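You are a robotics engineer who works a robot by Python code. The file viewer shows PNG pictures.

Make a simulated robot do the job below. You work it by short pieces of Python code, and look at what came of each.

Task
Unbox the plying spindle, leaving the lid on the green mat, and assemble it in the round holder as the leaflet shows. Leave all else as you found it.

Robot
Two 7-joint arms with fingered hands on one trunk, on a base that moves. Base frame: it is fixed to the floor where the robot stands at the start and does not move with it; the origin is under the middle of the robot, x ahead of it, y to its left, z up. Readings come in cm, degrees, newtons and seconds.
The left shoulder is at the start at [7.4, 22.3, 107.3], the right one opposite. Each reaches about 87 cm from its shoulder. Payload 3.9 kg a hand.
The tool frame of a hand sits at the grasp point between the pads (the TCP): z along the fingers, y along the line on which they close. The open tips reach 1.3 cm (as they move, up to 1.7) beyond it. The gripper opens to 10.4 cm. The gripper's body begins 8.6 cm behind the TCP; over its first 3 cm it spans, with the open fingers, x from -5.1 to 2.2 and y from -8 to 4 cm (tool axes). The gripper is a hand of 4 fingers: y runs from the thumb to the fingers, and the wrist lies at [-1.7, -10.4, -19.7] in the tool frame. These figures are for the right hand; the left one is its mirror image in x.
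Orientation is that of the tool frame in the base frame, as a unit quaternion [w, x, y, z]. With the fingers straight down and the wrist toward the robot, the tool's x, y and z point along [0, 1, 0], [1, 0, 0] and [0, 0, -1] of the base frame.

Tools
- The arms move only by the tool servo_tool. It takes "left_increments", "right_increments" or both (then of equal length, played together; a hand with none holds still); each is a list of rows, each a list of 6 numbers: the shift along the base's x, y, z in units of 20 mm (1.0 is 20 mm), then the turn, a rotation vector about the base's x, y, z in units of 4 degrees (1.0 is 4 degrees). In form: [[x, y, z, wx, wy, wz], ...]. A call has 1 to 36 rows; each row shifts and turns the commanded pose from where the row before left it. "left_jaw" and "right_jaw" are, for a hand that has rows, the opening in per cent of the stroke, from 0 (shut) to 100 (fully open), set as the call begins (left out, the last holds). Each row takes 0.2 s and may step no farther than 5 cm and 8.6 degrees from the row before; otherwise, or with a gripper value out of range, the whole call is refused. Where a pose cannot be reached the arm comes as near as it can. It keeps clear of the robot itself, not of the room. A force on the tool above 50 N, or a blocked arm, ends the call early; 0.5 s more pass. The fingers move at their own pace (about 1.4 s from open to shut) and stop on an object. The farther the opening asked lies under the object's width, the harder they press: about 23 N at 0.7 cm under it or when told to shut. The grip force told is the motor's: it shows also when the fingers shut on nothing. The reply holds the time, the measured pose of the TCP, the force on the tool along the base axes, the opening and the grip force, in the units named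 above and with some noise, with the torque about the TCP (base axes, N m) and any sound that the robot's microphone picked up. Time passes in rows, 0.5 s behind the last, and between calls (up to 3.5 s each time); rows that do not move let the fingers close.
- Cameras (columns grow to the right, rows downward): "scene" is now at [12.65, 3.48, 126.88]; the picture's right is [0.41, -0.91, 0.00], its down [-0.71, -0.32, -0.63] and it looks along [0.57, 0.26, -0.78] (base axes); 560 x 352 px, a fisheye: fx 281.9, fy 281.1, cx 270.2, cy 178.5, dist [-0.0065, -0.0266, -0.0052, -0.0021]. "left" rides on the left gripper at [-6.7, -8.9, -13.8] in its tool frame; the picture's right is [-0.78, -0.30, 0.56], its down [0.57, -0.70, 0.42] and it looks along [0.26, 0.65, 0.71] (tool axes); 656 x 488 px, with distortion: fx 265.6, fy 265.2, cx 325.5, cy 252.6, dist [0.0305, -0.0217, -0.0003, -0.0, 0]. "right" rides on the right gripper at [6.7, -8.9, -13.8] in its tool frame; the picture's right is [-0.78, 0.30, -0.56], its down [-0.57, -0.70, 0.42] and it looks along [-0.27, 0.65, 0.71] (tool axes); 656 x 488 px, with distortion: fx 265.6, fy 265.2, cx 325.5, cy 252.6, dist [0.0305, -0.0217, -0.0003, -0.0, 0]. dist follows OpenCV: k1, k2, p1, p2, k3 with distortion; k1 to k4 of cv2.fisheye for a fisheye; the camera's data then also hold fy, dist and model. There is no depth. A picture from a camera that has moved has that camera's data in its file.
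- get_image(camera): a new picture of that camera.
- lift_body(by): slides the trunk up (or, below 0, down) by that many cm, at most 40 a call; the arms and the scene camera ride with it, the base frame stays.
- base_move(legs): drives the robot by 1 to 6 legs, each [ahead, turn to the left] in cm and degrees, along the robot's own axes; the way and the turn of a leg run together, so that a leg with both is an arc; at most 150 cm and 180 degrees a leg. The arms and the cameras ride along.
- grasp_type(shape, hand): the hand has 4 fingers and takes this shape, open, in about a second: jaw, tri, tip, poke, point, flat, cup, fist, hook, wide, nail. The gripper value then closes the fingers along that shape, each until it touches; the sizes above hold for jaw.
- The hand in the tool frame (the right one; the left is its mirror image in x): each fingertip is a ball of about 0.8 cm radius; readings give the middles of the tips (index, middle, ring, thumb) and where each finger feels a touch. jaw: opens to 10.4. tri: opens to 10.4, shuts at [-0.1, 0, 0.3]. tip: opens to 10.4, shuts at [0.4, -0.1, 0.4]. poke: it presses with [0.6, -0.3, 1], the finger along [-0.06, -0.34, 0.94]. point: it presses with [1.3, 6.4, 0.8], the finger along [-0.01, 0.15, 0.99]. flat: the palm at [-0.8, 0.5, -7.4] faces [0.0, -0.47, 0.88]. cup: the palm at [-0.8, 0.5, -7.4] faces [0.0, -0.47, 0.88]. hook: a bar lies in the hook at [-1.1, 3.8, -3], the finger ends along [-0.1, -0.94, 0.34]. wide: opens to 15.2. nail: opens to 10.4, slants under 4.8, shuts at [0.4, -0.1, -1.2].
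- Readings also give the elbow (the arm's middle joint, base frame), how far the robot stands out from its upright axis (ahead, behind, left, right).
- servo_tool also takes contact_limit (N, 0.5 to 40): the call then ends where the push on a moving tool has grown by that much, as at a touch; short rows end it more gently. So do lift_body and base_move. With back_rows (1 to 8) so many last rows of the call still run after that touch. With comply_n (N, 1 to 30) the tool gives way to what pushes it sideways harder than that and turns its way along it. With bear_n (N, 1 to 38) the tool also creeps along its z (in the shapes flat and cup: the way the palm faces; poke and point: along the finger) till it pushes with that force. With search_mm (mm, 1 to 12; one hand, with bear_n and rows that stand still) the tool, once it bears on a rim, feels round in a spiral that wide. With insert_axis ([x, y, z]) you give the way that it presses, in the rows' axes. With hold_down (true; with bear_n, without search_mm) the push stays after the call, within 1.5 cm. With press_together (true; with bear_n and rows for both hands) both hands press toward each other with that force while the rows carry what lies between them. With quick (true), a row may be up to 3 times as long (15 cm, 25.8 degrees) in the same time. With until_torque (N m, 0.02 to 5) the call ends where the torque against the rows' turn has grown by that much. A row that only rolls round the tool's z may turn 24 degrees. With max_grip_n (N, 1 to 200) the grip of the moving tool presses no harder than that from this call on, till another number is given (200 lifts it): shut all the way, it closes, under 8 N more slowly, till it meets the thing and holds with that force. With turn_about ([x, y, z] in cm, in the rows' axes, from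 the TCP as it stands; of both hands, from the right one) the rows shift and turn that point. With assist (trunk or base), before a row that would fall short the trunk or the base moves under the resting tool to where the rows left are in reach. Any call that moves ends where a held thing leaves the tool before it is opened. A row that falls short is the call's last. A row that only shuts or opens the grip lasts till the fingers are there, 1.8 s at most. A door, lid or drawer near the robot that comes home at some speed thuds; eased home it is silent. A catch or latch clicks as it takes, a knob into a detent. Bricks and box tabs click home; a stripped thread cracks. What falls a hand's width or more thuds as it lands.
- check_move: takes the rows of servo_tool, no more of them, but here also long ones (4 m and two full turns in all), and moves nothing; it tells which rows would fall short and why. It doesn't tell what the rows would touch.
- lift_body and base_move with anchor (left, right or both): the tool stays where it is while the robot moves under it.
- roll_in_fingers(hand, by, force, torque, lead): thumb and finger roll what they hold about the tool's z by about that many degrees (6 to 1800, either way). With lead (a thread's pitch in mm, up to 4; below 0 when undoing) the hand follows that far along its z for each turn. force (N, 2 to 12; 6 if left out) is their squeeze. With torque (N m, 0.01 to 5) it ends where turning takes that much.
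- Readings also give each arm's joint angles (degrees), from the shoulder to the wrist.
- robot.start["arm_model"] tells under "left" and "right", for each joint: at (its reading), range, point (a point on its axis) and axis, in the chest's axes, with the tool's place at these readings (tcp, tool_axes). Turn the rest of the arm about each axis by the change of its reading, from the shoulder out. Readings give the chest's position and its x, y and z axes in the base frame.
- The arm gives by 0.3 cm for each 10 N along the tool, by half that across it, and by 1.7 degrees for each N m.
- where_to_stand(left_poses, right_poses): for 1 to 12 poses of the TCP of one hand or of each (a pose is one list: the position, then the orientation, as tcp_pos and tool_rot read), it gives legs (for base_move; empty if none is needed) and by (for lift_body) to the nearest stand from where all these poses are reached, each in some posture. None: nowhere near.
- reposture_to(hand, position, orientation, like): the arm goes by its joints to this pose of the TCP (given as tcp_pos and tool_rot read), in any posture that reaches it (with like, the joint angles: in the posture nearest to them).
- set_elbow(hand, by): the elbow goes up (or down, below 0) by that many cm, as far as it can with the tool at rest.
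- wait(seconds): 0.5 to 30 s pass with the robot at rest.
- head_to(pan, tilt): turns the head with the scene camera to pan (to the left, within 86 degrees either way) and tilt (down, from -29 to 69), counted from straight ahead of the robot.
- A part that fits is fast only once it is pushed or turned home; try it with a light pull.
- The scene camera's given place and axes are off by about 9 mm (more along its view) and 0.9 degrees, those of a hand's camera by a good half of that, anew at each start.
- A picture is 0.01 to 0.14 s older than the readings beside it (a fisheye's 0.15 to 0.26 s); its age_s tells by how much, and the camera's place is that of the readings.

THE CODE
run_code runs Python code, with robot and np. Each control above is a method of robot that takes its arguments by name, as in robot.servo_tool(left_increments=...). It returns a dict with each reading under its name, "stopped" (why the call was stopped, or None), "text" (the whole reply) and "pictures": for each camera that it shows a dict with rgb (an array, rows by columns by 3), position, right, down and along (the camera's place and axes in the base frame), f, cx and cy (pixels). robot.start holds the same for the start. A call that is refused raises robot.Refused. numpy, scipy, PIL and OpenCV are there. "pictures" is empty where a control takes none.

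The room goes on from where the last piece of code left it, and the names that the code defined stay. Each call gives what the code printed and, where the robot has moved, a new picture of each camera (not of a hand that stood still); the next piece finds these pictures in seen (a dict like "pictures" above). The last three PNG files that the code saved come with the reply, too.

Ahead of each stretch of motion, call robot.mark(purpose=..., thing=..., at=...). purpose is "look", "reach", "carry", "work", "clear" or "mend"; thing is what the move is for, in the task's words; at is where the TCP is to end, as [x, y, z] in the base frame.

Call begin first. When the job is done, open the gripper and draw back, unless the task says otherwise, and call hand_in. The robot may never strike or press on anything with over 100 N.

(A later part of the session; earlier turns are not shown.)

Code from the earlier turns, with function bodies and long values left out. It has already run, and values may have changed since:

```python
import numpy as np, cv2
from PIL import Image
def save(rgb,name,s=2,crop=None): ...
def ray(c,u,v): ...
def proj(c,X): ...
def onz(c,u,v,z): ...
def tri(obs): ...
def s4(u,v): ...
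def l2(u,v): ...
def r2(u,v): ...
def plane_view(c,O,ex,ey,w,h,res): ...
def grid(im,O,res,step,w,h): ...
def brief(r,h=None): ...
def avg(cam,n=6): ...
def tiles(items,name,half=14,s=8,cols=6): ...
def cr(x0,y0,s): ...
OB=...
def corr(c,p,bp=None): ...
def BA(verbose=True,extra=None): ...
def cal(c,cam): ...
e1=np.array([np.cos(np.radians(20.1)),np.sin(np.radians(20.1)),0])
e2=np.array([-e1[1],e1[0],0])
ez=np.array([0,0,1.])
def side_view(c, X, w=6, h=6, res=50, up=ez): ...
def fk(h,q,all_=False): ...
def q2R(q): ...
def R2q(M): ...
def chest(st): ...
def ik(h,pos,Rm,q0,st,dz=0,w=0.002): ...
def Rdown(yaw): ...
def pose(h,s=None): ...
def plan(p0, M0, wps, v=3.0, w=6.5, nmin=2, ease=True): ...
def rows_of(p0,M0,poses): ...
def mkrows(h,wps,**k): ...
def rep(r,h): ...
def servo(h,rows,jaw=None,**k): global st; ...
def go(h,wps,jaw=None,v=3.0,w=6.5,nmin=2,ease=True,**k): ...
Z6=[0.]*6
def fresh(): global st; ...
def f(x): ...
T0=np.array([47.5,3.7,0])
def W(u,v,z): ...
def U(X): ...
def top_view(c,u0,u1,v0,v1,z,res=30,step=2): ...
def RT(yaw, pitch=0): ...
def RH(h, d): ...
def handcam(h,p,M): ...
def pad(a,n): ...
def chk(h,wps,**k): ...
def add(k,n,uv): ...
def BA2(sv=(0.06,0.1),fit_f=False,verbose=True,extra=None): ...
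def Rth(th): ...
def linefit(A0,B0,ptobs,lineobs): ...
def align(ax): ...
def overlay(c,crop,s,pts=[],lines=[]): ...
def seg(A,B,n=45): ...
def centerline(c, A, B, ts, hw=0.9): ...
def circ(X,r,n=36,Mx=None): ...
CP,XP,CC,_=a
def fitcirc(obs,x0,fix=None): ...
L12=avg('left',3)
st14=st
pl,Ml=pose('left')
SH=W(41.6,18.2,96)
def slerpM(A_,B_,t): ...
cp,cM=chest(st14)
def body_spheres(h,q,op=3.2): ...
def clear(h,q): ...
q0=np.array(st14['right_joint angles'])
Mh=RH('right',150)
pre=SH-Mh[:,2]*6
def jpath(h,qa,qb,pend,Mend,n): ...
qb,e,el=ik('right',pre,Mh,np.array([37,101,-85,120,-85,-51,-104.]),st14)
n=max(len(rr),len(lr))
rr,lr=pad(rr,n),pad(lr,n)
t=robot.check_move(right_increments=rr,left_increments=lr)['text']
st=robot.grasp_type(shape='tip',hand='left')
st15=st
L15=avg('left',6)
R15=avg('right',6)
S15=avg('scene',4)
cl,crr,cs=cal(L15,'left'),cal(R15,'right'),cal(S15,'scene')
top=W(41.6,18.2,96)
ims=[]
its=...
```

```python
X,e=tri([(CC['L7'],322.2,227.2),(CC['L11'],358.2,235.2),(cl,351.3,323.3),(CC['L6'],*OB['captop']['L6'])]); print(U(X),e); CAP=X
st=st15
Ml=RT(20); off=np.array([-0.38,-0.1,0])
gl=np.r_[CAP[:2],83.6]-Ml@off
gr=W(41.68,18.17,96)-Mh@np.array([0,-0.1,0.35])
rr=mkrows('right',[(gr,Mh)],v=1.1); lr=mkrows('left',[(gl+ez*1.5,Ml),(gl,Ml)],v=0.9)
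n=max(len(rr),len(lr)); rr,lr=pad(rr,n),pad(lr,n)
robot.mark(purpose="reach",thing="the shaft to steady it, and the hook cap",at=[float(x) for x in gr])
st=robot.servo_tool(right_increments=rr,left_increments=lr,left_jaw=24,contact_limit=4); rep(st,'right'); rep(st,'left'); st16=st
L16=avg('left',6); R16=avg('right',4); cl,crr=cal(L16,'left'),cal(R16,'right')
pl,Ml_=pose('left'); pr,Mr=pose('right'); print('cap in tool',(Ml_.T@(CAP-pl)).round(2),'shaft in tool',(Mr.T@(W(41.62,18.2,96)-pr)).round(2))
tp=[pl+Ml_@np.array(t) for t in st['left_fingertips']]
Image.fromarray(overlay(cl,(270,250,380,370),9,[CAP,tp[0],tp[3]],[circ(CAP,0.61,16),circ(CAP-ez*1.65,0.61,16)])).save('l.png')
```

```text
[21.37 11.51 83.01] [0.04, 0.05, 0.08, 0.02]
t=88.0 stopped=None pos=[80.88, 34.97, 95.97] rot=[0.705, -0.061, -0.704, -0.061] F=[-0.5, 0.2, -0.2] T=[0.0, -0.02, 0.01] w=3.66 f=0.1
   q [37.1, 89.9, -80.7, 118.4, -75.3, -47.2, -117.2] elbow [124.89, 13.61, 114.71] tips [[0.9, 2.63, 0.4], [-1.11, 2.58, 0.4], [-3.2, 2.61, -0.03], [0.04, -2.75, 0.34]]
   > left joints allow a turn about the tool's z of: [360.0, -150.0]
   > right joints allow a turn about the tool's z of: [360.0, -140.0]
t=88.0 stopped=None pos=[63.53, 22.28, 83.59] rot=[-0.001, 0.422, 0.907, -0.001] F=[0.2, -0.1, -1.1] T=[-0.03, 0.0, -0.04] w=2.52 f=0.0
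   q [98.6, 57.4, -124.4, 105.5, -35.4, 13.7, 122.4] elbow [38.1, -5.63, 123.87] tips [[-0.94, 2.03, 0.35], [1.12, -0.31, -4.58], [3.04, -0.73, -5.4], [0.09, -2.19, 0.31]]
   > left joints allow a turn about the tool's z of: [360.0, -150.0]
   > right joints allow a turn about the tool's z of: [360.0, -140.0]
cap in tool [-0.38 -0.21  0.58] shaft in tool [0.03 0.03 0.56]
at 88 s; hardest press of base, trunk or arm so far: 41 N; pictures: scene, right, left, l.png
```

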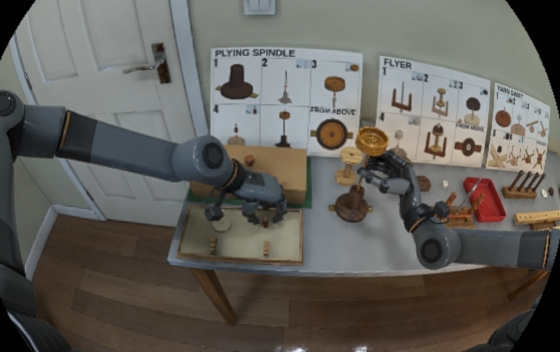

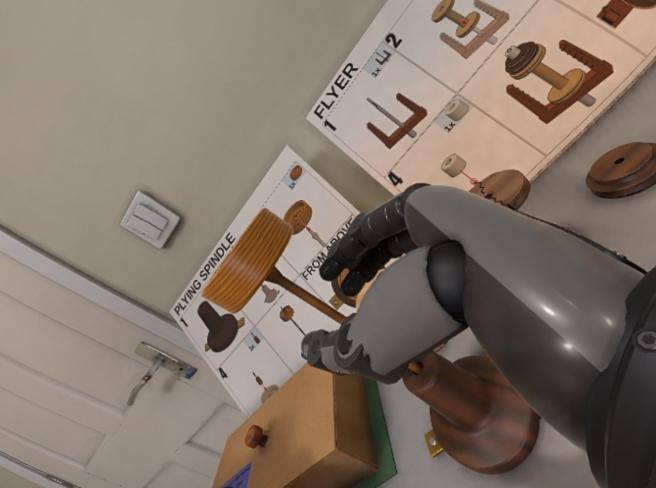

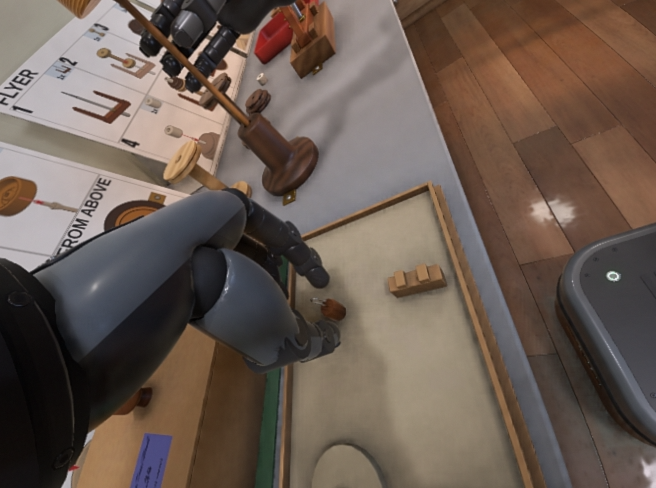

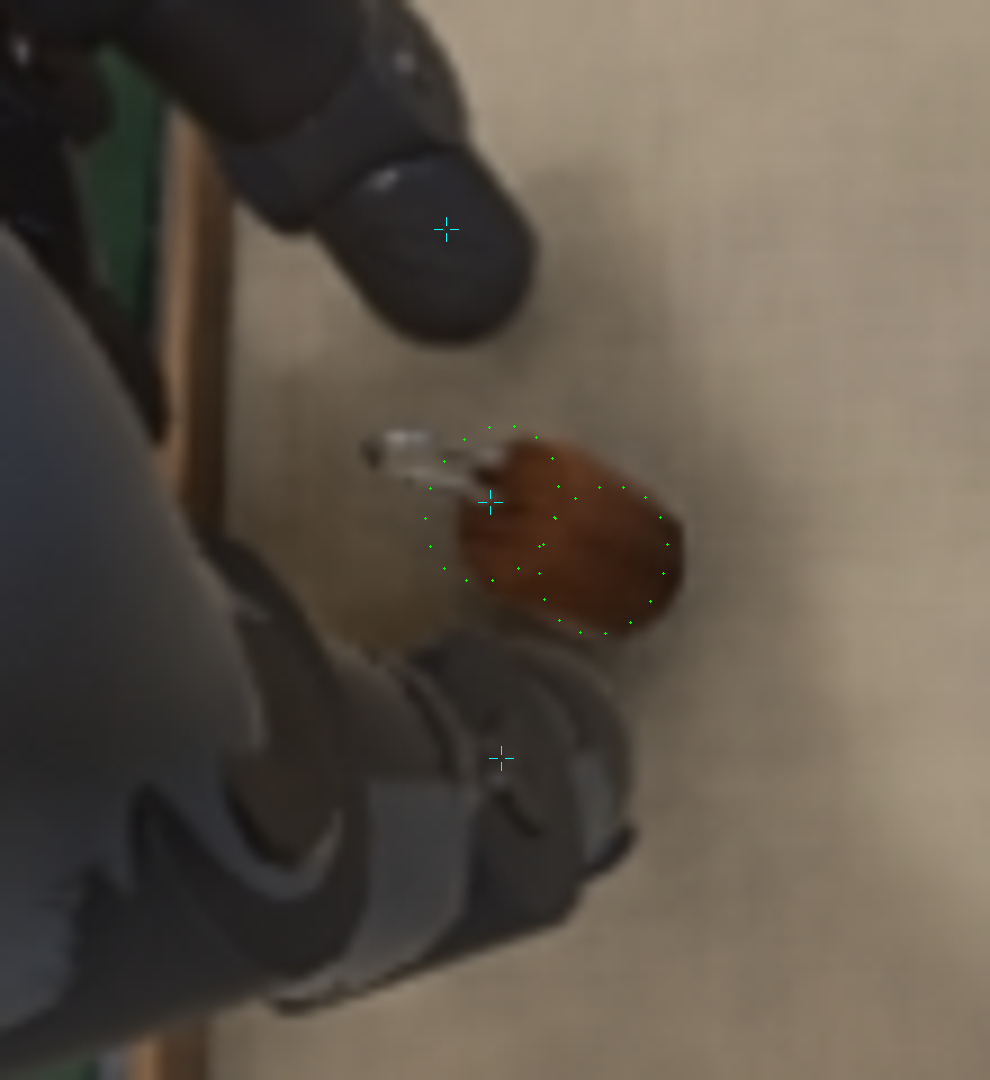

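```python
ims=[]
for c in (CC['L6'],CC['L7'],cal(L12,'left'),cal(L15,'left'),cl):
    im=side_view(c,CAP-ez*0.5,3,6,80); im[::6,int(1.5*80)]=(0,255,0); ims.append(im)
    d=CAP-c['position']; print(U(T0+np.cross(d,ez)/np.linalg.norm(np.cross(d,ez))),np.degrees(np.arctan2(-d[2],np.hypot(*d[:2]))).round(1))
Image.fromarray(np.hstack(ims)).save('t1.png')
its=[(k,L16,*proj(cl,XP[k])[0]) for k in ['scrL','nut','bob']]+[(k,L12,*proj(cal(L12,'left'),XP[k])[0]) for k in ['scrL','matB','nut']]
tiles(its,'t.png',half=14,s=7,cols=6)
```

```text
[0.96 0.27 0.  ] 51.9
[0.96 0.28 0.  ] 42.4
[ 0.53 -0.85  0.  ] 36.6
[ 0.85 -0.52  0.  ] 58.7
[ 0.84 -0.55  0.  ] 52.0
at 88 s; hardest press of base, trunk or arm so far: 41 N; pictures: t1.png, t.png
```

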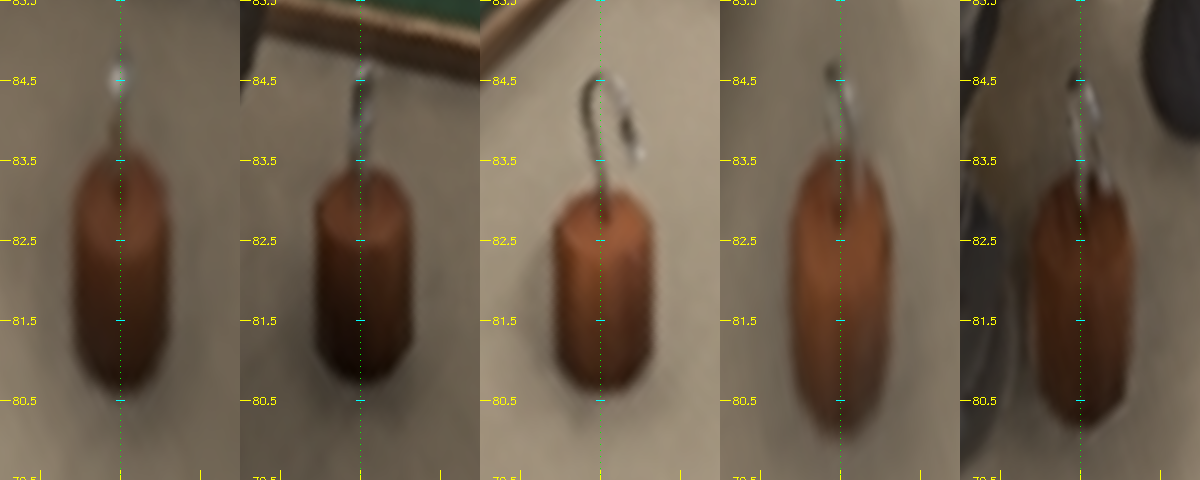

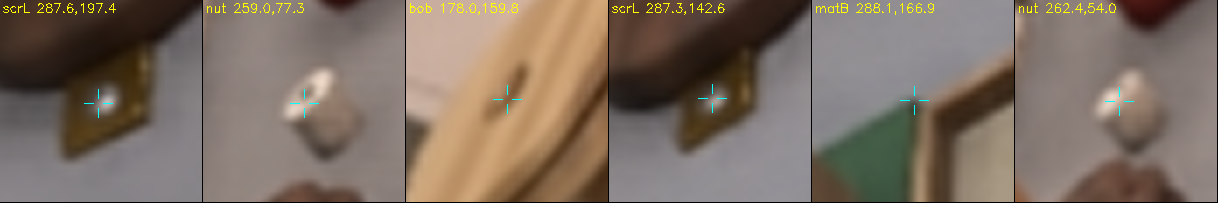

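```python
st=st16
CAP=W(21.41,11.49,82.75)
gl=np.r_[CAP[:2],82.55]-Ml@np.array([-0.40,-0.1,0])
pr,Mr=pose('right')
lr=mkrows('left',[(gl,Ml)],v=0.4,ease=False); rr=mkrows('right',[(pr+Mr@np.array([0,0.05,0.15]),Mr)],v=0.4,ease=False)
n=max(len(rr),len(lr)); rr,lr=pad(rr,n),pad(lr,n)
robot.mark(purpose="reach",thing="the hook cap, and the shaft to steady it",at=[float(x) for x in gl])
st=robot.servo_tool(right_increments=rr,left_increments=lr,contact_limit=4); rep(st,'left')
if st['stopped'] is None:
    servo('right',[Z6],jaw=0,max_grip_n=12)
    servo('left',[Z6],jaw=0,max_grip_n=7)
    pl,Ml_=pose('left'); print('cap in tool',(Ml_.T@(CAP-pl)).round(2))
    L17=avg('left',4); R17=avg('right',4); st17=st
    save(L17['rgb'],'l.png',8,(270,250,380,370)); save(R17['rgb'],'r.png',4,(190,190,450,400))
```

```text
t=89.0 stopped=None pos=[63.3, 22.18, 82.6] rot=[0.002, 0.423, 0.906, 0.002] F=[0.4, 0.4, -0.1] T=[0.0, -0.02, 0.0] w=2.52 f=0.0
   q [96.3, 57.3, -123.6, 104.9, -35.4, 13.0, 121.0] elbow [37.83, -5.55, 122.92] tips [[-0.94, 2.03, 0.35], [1.12, -0.31, -4.58], [3.04, -0.73, -5.4], [0.09, -2.19, 0.31]]
   > left joints allow a turn about the tool's z of: [360.0, -160.0]
   > right joints allow a turn about the tool's z of: [360.0, -140.0]
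t=90.9 stopped=None pos=[80.66, 35.11, 96.05] rot=[0.705, -0.061, -0.704, -0.061] F=[0.0, 0.2, 0.1] T=[0.04, -0.02, 0.02] w=0.12 f=11.9
   q [37.2, 89.6, -80.6, 118.2, -75.0, -47.0, -117.4] elbow [124.78, 13.74, 114.52] tips [[0.74, 0.86, 0.4], [-1.09, 0.88, 0.39], [-2.94, 0.81, 0.04], [-0.01, -0.92, 0.27]]
   > left_mean force: [-0.04, 0.04, 0.0]
   > right_mean force: [0.16, 0.1, -0.18]
   > right_touch: [[0.81, 0.29, 0.29], [-1.11, 0.23, 0.36], [-2.97, 0.27, 0.17], [0.02, -0.42, 0.32]]
   > right joints allow a turn about the tool's z of: [360.0, -140.0]
t=92.4 stopped=None pos=[63.33, 22.17, 82.61] rot=[0.003, 0.423, 0.906, 0.002] F=[1.2, 0.2, 1.1] T=[0.01, -0.02, 0.0] w=0.84 f=7.1
   q [96.3, 57.3, -123.6, 104.9, -35.4, 13.0, 121.0] elbow [37.83, -5.55, 122.92] tips [[-0.8, 0.93, 0.4], [1.1, -0.19, -5.1], [3.0, -0.62, -5.92], [0.07, -1.28, 0.25]]
   > left_mean force: [-0.03, 0.03, 0.27]
   > left_touch: [[-0.62, 0.44, 0.37], -, -, [-0.09, -0.68, 0.35]]
   > right_mean force: [0.2, 0.01, 0.37]
   > right_touch: [[0.84, 0.28, 0.24], [-1.07, 0.24, 0.4], [-2.99, 0.15, 0.15], [0.04, -0.25, 0.24]]
   > left joints allow a turn about the tool's z of: [360.0, -160.0]
cap in tool [-0.46  0.05 -0.14]
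at 92 s; hardest press of base, trunk or arm so far: 41 N; pictures: scene, right, left, l.png, r.png
```

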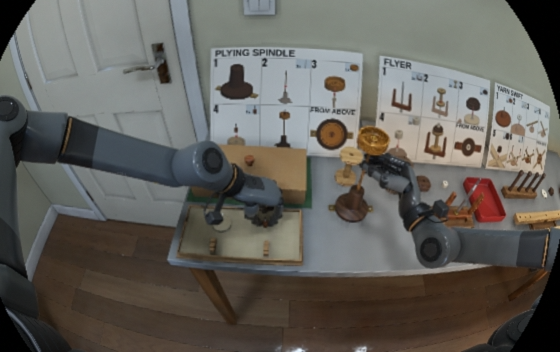

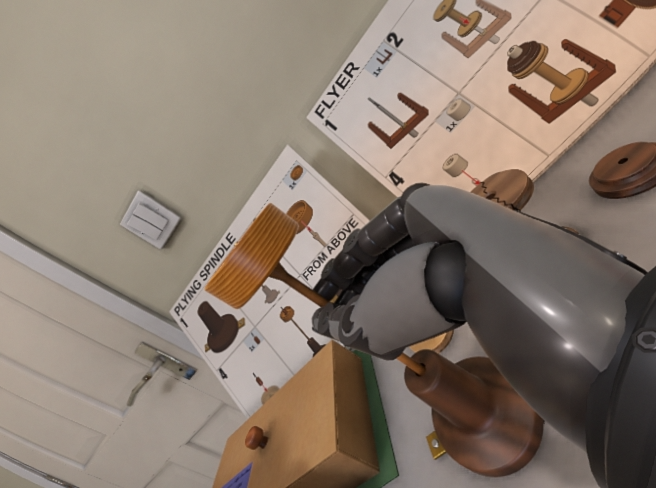

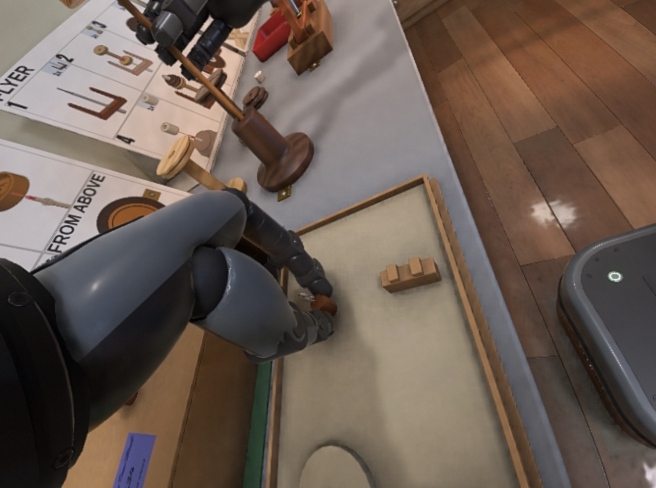

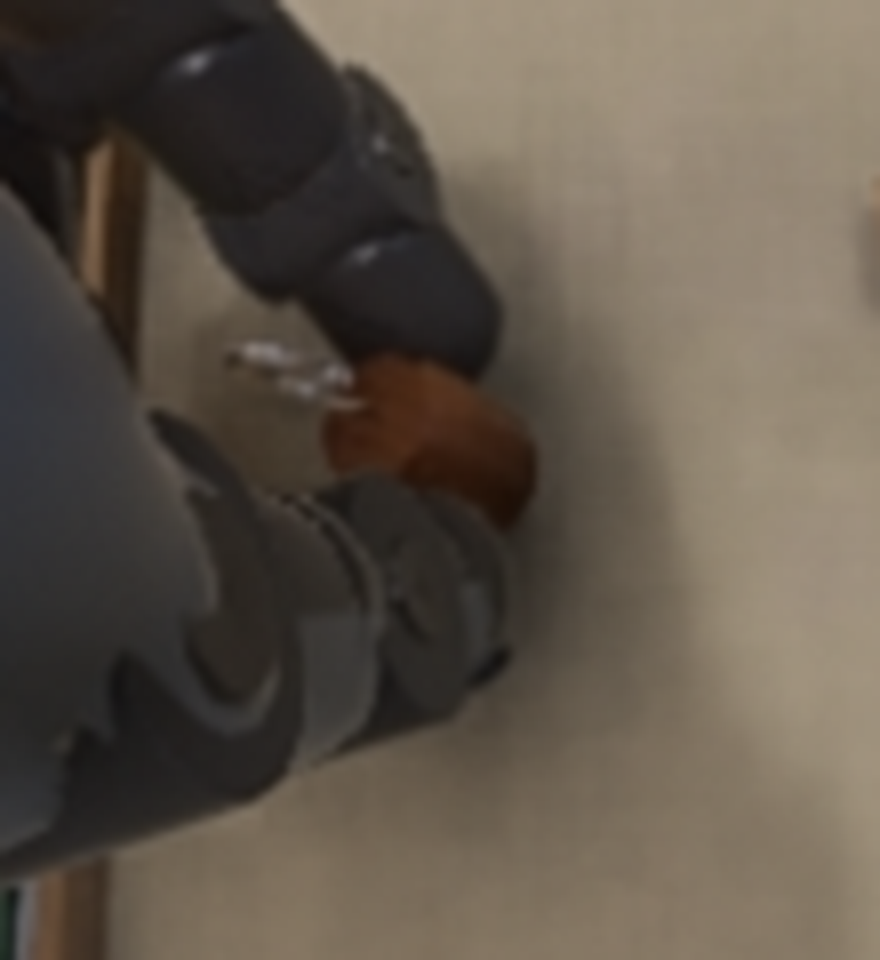

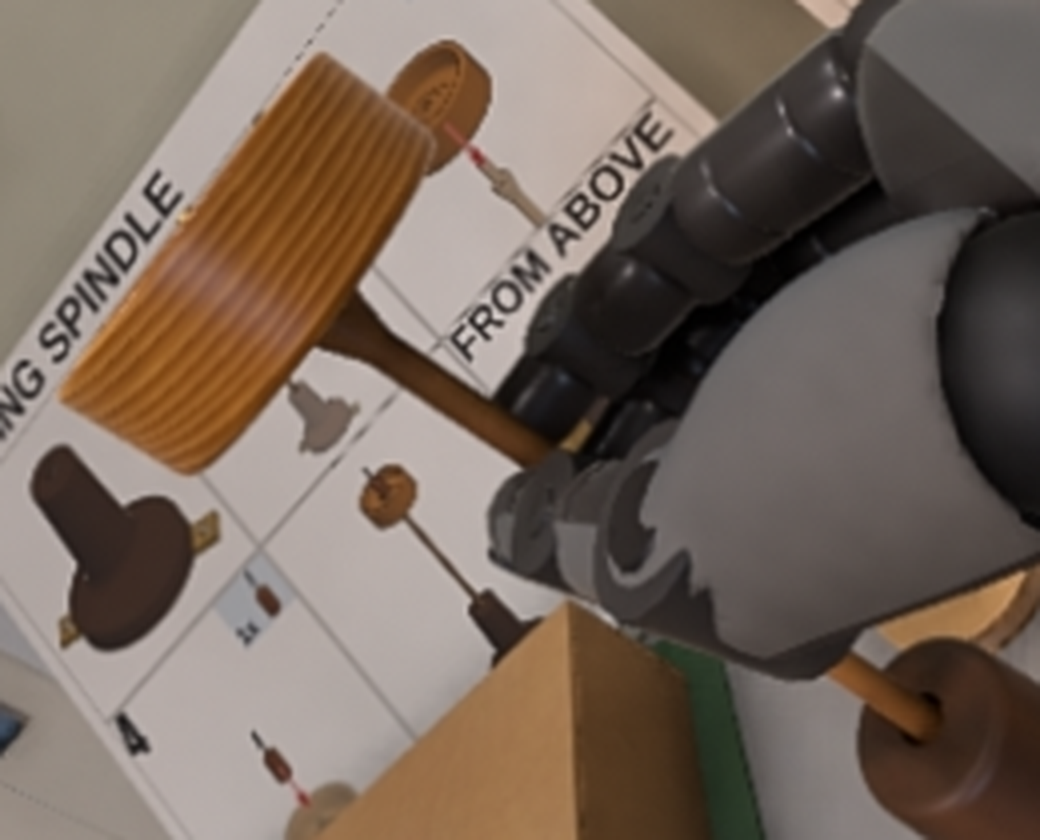

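```python
st=st17
capt=np.array([-0.40,-0.10,0])
tg=W(41.65,18.25,106.3)-Ml@capt
rows=mkrows('left',[(pl+ez*3,Ml),(W(24,12.6,94),Ml),(W(33,15.8,106),Ml),(tg,Ml)],v=2.2)
t=robot.check_move(left_increments=rows+[[0,0,-1.2,0,0,0]])['text']; print(t)
if t.startswith('every row'):
    robot.mark(purpose="carry",thing="the hook cap, to the shaft's stud",at=[float(x) for x in tg])
    servo('left',rows); st18=st
    L18=avg('left',6); R18=avg('right',6); S18=avg('scene',6)
    cl,crr,cs=cal(L18,'left'),cal(R18,'right'),cal(S18,'scene')
    top=W(41.65,18.25,104.5); ims=[]
    for c in (crr,cl,cs):
        im=side_view(c,top,4,8,110); im[::6,int(2*110)]=(0,255,0); ims.append(im)
        d=top-c['position']; print(U(T0+np.cross(d,ez)/np.linalg.norm(np.cross(d,ez))),U(c['position']))
    Image.fromarray(np.hstack(ims)).save('t1.png')
```

```text
every row is in reach
left fingertips at the last pose, as now bent (base frame): [[81.3, 35.5, 103.5], [79.2, 36.2, 109.0], [77.7, 37.3, 109.8], [79.1, 34.7, 103.7]]
t=97.1 stopped=None pos=[80.15, 35.37, 106.23] rot=[-0.002, 0.422, 0.907, -0.001] F=[0.0, 0.1, 0.4] T=[0.05, 0.02, 0.02] w=0.81 f=6.8
   q [124.8, 29.9, -117.4, 76.0, -18.0, 37.3, 141.7] elbow [52.99, 1.52, 133.57] tips [[-0.88, 1.02, 0.37], [1.03, -0.19, -5.79], [2.94, -0.47, -6.39], [0.04, -1.27, 0.19]]
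   > left_touch: [[-0.5, 0.53, 0.39], -, -, [-0.13, -0.74, 0.31]]
   > right_touch: [[0.84, 0.29, 0.21], [-1.21, 0.2, 0.37], [-3.0, 0.22, 0.15], [0.01, -0.36, 0.21]]
   > left joints allow a turn about the tool's z of: [60.0, -40.0]
[0.89 0.46 0.  ] [ 49.24   3.47 102.77]
[ 0.83 -0.55  0.  ] [ 35.27   8.66 120.46]
[ 0.93 -0.38  0.  ] [ 25.21 -22.23 135.38]
at 97 s; hardest press of base, trunk or arm so far: 41 N; pictures: scene, left, t1.png
```

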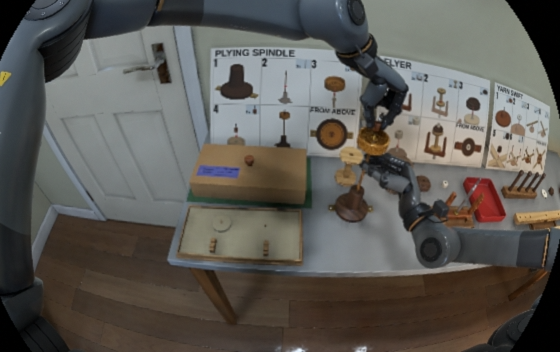

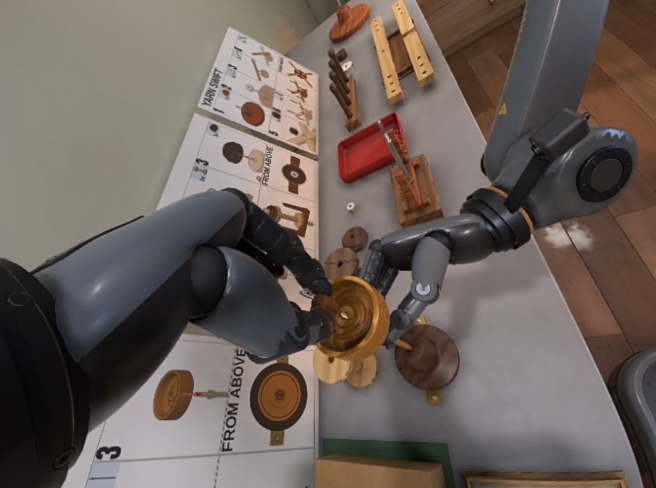

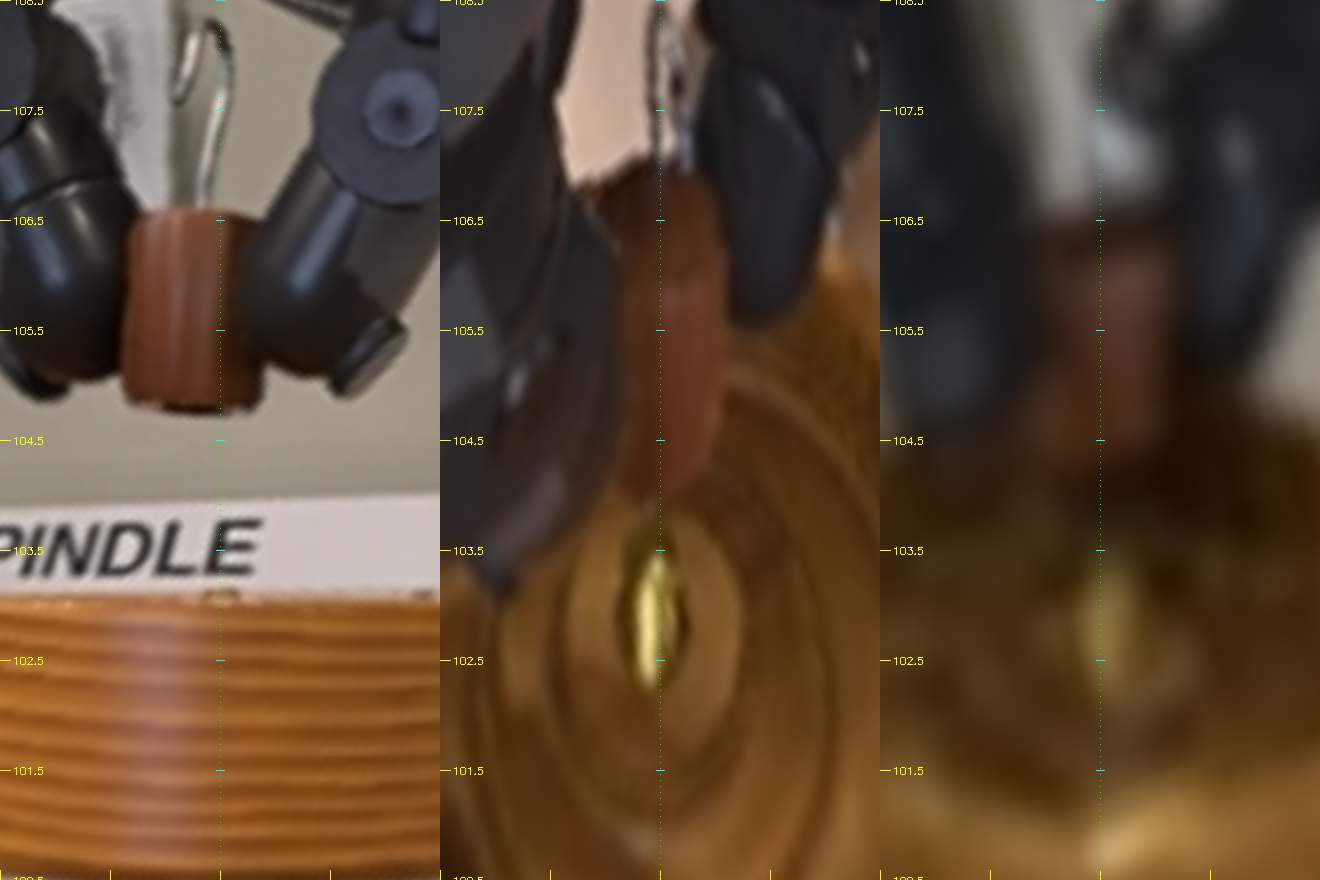

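```python
pl,Ml_=pose('left')
tg=pl+0.16*e1+0.28*e2-ez*1.25
robot.mark(purpose="carry",thing="the hook cap, onto the shaft's stud",at=[float(x) for x in tg-ez*0.6])
go('left',[(tg,None)],v=0.35,ease=False,contact_limit=2)
def look(z=103.8,n=5):
    global Lx,Rx
    Lx=avg('left',n); Rx=avg('right',n); ims=[]
    top=W(41.65,18.25,z)
    for c in (cal(Rx,'right'),cal(Lx,'left')):
        im=side_view(c,top,5,7,120); im[::6,int(2.5*120)]=(0,255,0); ims.append(im)
    Image.fromarray(np.hstack(ims)).save('t1.png')
look(); print(U(pose('left')[0]))
```

```text
t=98.3 stopped=None pos=[80.24, 35.8, 104.94] rot=[-0.002, 0.422, 0.907, -0.001] F=[0.5, -0.3, -0.2] T=[-0.02, -0.01, -0.01] w=0.77 f=7.0
   q [123.5, 29.1, -117.6, 75.5, -18.2, 36.3, 141.1] elbow [52.84, 2.18, 133.16] tips [[-0.86, 0.88, 0.43], [1.03, -0.19, -5.79], [2.94, -0.47, -6.39], [-0.02, -1.37, 0.29]]
   > left_touch: [[-0.57, 0.41, 0.44], -, -, [-0.22, -0.83, 0.26]]
   > right_touch: [[0.77, 0.29, 0.31], [-1.08, 0.21, 0.23], [-3.06, 0.14, 0.01], [-0.04, -0.35, 0.21]]
   > left joints allow a turn about the tool's z of: [60.0, -30.0]
[ 41.78  18.89 104.94]
at 98 s; hardest press of base, trunk or arm so far: 41 N; pictures: scene, left, t1.png
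```

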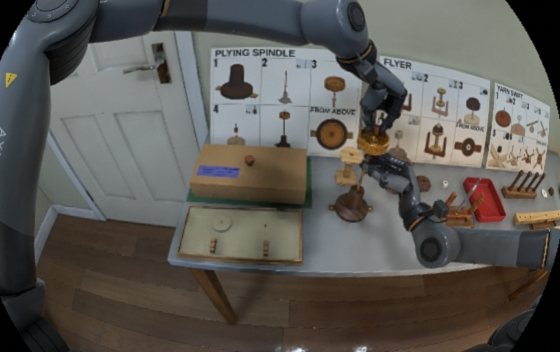

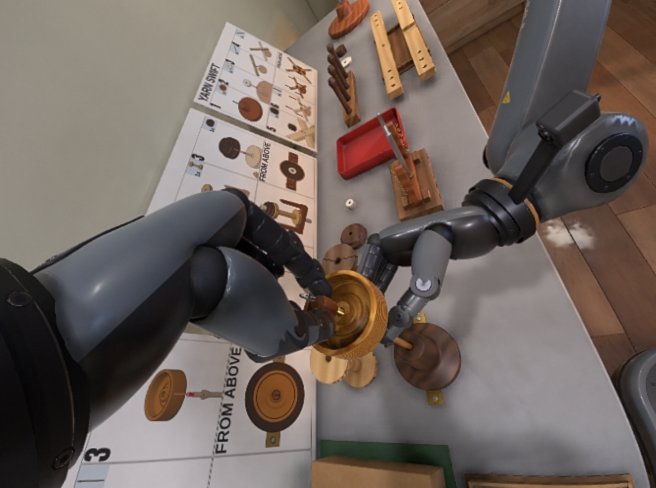

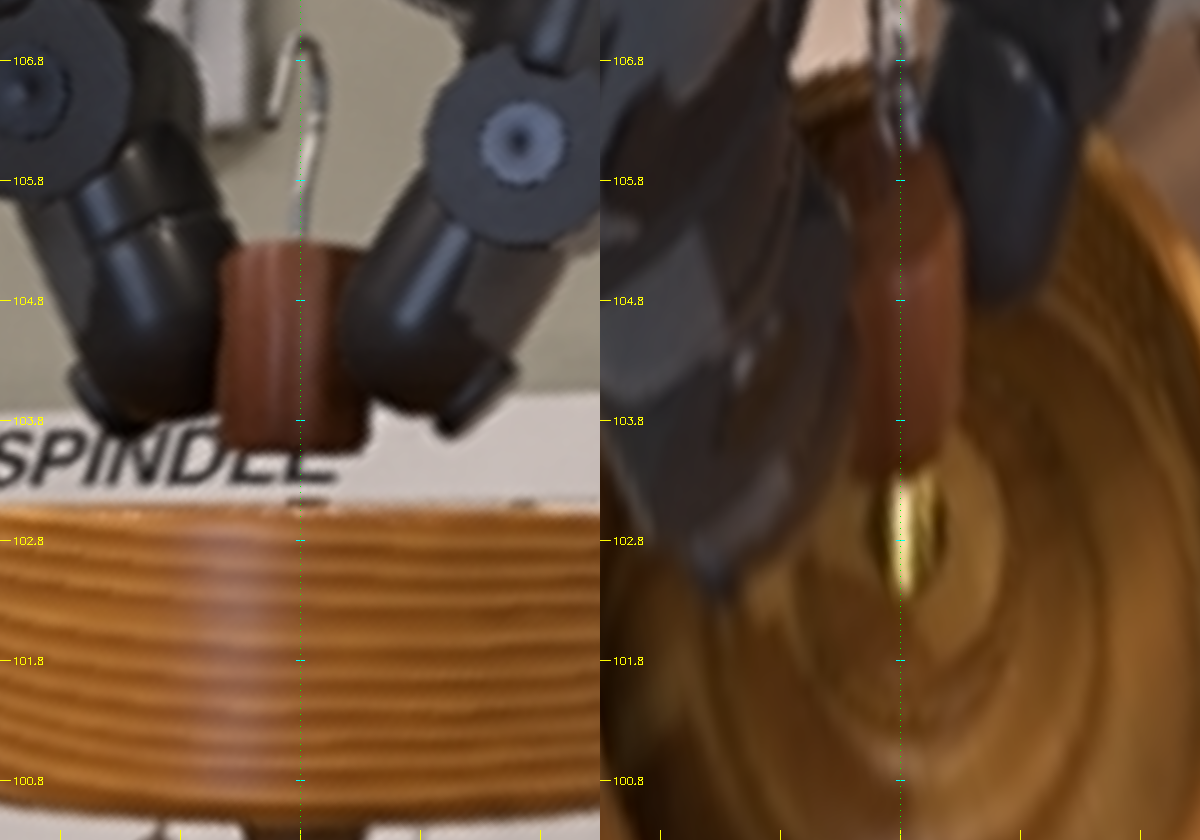

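```python
def row(d,rot=(0,0,0)): return [float(x) for x in np.array(d)/2]+[float(x)/4 for x in rot]
robot.mark(purpose="work",thing="the hook cap, onto the shaft's stud",at=[float(x) for x in pose('left')[0]+0.13*e1-ez*0.7])
servo('left',[row(0.13*e1-0.05*e2-0.1*ez),row(-0.1*ez)]+[row(-0.12*ez)]*8,contact_limit=2)
look(); print(U(pose('left')[0]))
```

```text
t=101.0 stopped=stopped in row 10 (left hand): the force on the tool changed by as much as was asked; the commanded pose now lies on the row's line, as far along as the tool got pos=[80.35, 35.74, 104.1] rot=[-0.002, 0.422, 0.907, -0.001] F=[0.7, 0.0, -0.2] T=[0.03, 0.0, -0.01] w=0.76 f=7.1
   q [122.9, 28.5, -117.7, 75.6, -18.4, 35.4, 141.0] elbow [53.15, 2.47, 132.55] tips [[-0.86, 0.88, 0.43], [1.03, -0.19, -5.79], [2.94, -0.47, -6.39], [-0.02, -1.37, 0.29]]
   > left_touch: [[-0.64, 0.38, 0.35], -, -, [-0.24, -0.76, 0.31]]
   > right_touch: [[0.79, 0.27, 0.3], [-1.1, 0.24, 0.32], [-2.95, 0.21, 0.08], [0.07, -0.37, 0.17]]
   > left joints allow a turn about the tool's z of: [60.0, -30.0]
   > stopped in row 10 (left hand): the force on the tool changed by as much as was asked; the commanded pose now lies on the row's line, as far along as the tool got
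[ 41.86  18.8  104.1 ]
at 101 s; hardest press of base, trunk or arm so far: 41 N; pictures: scene, left, t1.png
```

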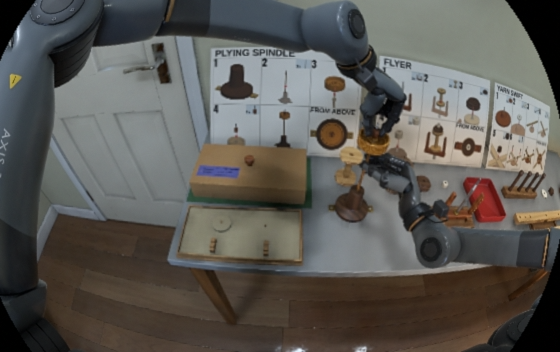

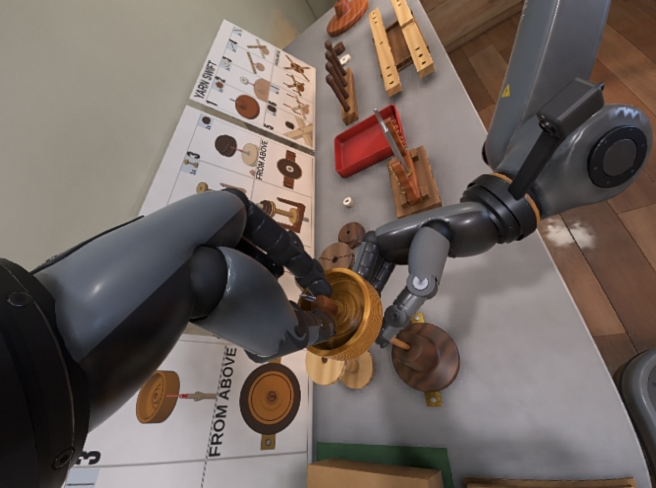

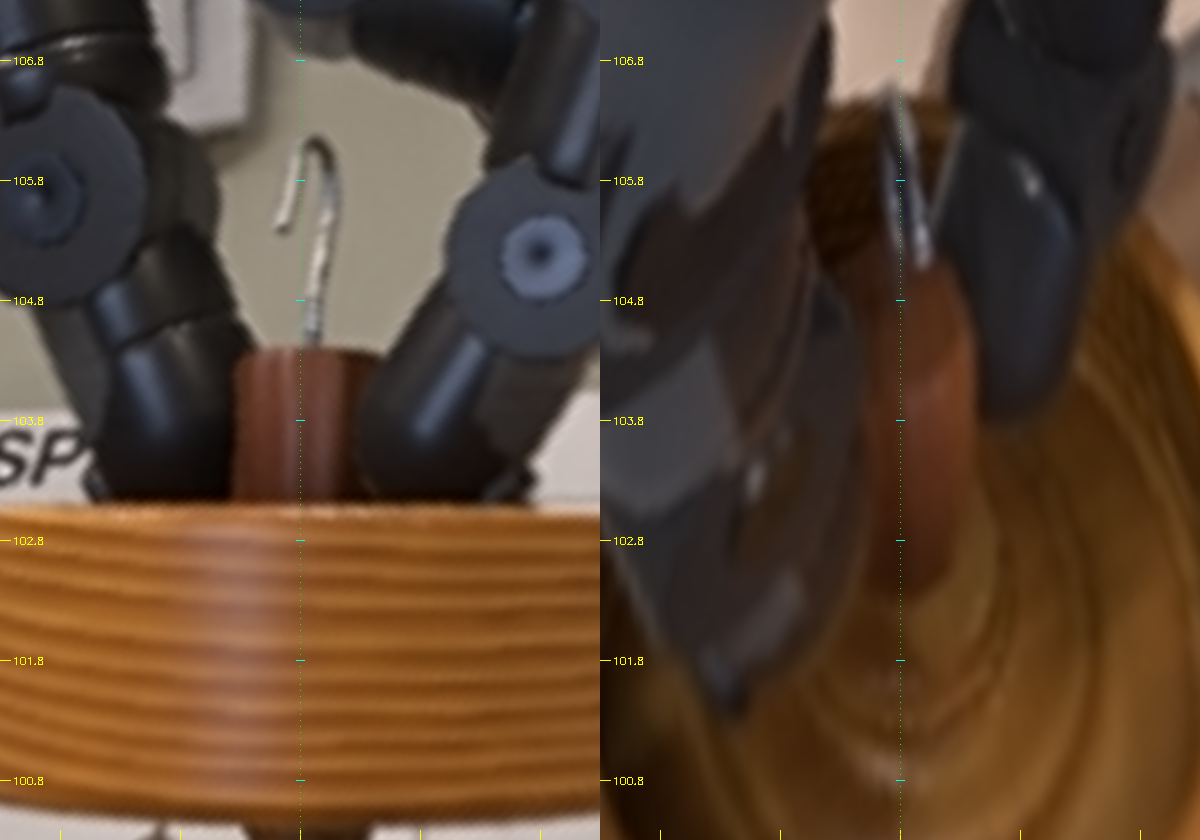

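```python
R_before=Rx; L_before=Lx
robot.mark(purpose="work",thing="the hook cap, screwed onto the shaft",at=[float(x) for x in pose('left')[0]-ez*0.2])
st=robot.roll_in_fingers(hand='left',by=360,force=6,lead=1.0); rep(st,'left')
look(); print(U(pose('left')[0]))
```

```text
t=157.8 stopped=None pos=[79.92, 35.42, 103.92] rot=[0.002, 0.648, 0.761, 0.008] F=[0.1, 0.5, 0.7] T=[0.0, 0.0, 0.0] w=1.65 f=0.1
   q [105.8, 24.3, -98.4, 58.0, -27.2, 60.6, 112.6] elbow [51.81, 5.62, 124.43] tips [[-0.84, 1.49, 0.46], [1.1, -0.34, -5.73], [3.01, -0.62, -6.51], [0.1, -1.41, 0.21]]
   > left_mean force: [0.59, 0.39, -0.06]
   > left_touch: [[-0.44, 0.85, 0.54], -, -, -]
   > right_mean force: [-0.68, 0.36, 0.05]
   > right_touch: [[0.83, 0.22, 0.38], [-1.09, 0.19, 0.33], [-2.97, 0.25, 0.18], [-0.05, -0.38, 0.35]]
   > fingers rolled: 360.0
   > strokes: 8
[ 41.35  18.65 103.92]
at 158 s; hardest press of base, trunk or arm so far: 41 N; pictures: scene, left, t1.png
```

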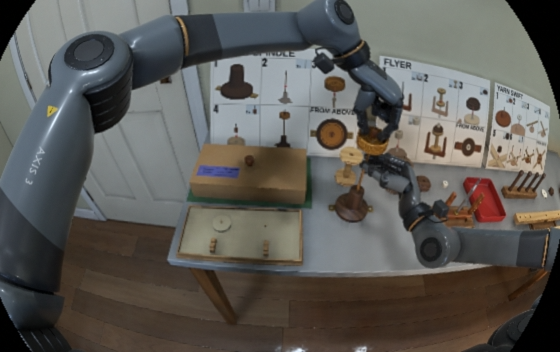

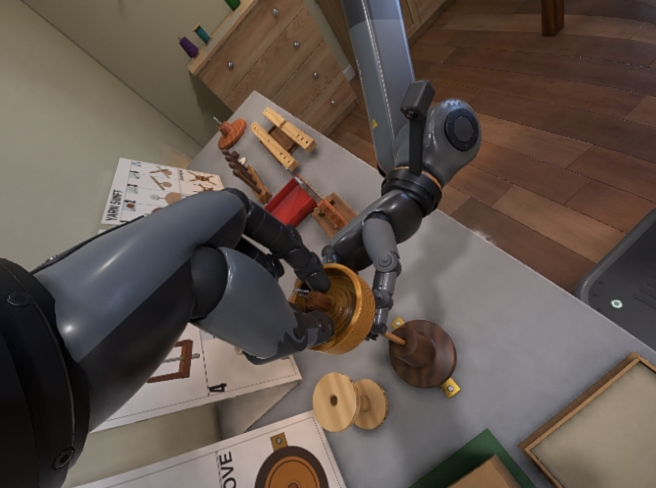

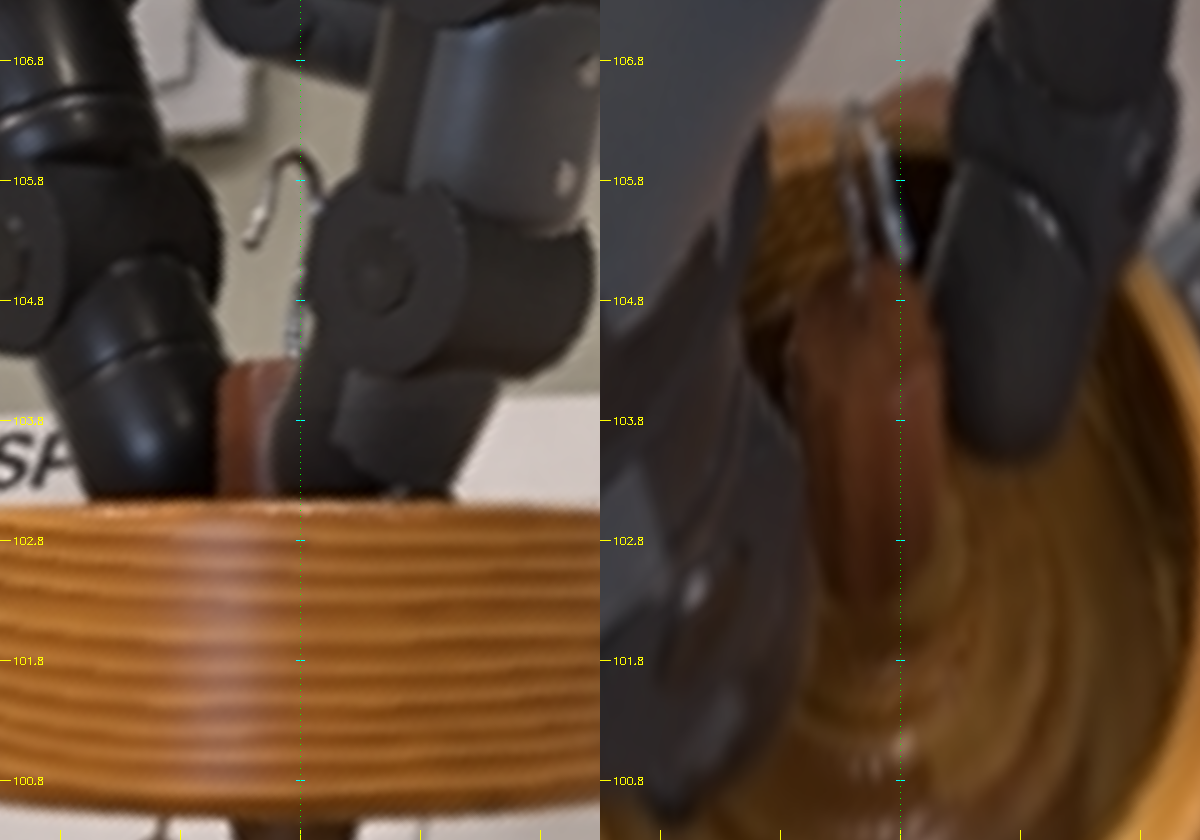

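```python
print(st['text']); st19=st
R19,L19=Rx,Lx
a_=side_view(cal(R_before,'right'),W(41.65,18.25,102.5),8,8,80); b_=side_view(cal(R19,'right'),W(41.65,18.25,102.5),8,8,80)
Image.fromarray(np.hstack([a_,b_])).save('t1.png')
save(L19['rgb'],'l.png',8,(275,250,400,370))
```

```text
time_s: 157.8
left_tcp_pos: [79.92, 35.42, 103.92]
left_tool_rot: [0.002, 0.648, 0.761, 0.008]
left_wrist_force: [0.1, 0.5, 0.7]
left_mean force: [0.59, 0.39, -0.06]
left_ft_torque: [0.0, 0.0, 0.0]
left_grip_width: 1.65
left_finger_force: 0.1
left_shape: tip
left_fingertips: [[-0.84, 1.49, 0.46], [1.1, -0.34, -5.73], [3.01, -0.62, -6.51], [0.1, -1.41, 0.21]]
left_touch: [[-0.44, 0.85, 0.54], -, -, -]
left_joint angles: [105.8, 24.3, -98.4, 58.0, -27.2, 60.6, 112.6]
left_elbow: [51.81, 5.62, 124.43]
right_tcp_pos: [80.66, 35.23, 96.02]
right_tool_rot: [-0.704, 0.06, 0.705, 0.062]
right_wrist_force: [-0.1, 0.8, 0.2]
right_mean force: [-0.68, 0.36, 0.05]
right_ft_torque: [0.08, -0.06, 0.02]
right_grip_width: 0.02
right_finger_force: 11.7
right_shape: jaw
right_fingertips: [[0.62, 0.75, 0.4], [-1.07, 0.81, 0.41], [-2.94, 0.81, 0.04], [-0.05, -0.97, 0.28]]
right_touch: [[0.83, 0.22, 0.38], [-1.09, 0.19, 0.33], [-2.97, 0.25, 0.18], [-0.05, -0.38, 0.35]]
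right_joint angles: [37.3, 89.5, -80.6, 118.1, -75.0, -47.0, -117.5]
right_elbow: [124.78, 13.74, 114.52]
trunk travel left (down, up): [-60.0, 34.0]
robot x, y, heading: [84.97, -20.57, 113.7]
stands out: [66.6, 24.2, 28.8, 57.6]
chest position: [85.01, -20.67, 114.71]
chest axes: [[-0.4004, 0.9164, -0.0002], [-0.9164, -0.4004, 0.0002], [0.0001, 0.0003, 1.0]]
head pan, tilt: [-0.1, 48.1]
hardest press of base, trunk or arm so far: 41 N
stops so far: 1
fingers rolled: 360.0
strokes: 8
at 158 s; hardest press of base, trunk or arm so far: 41 N; pictures: t1.png, l.png
```

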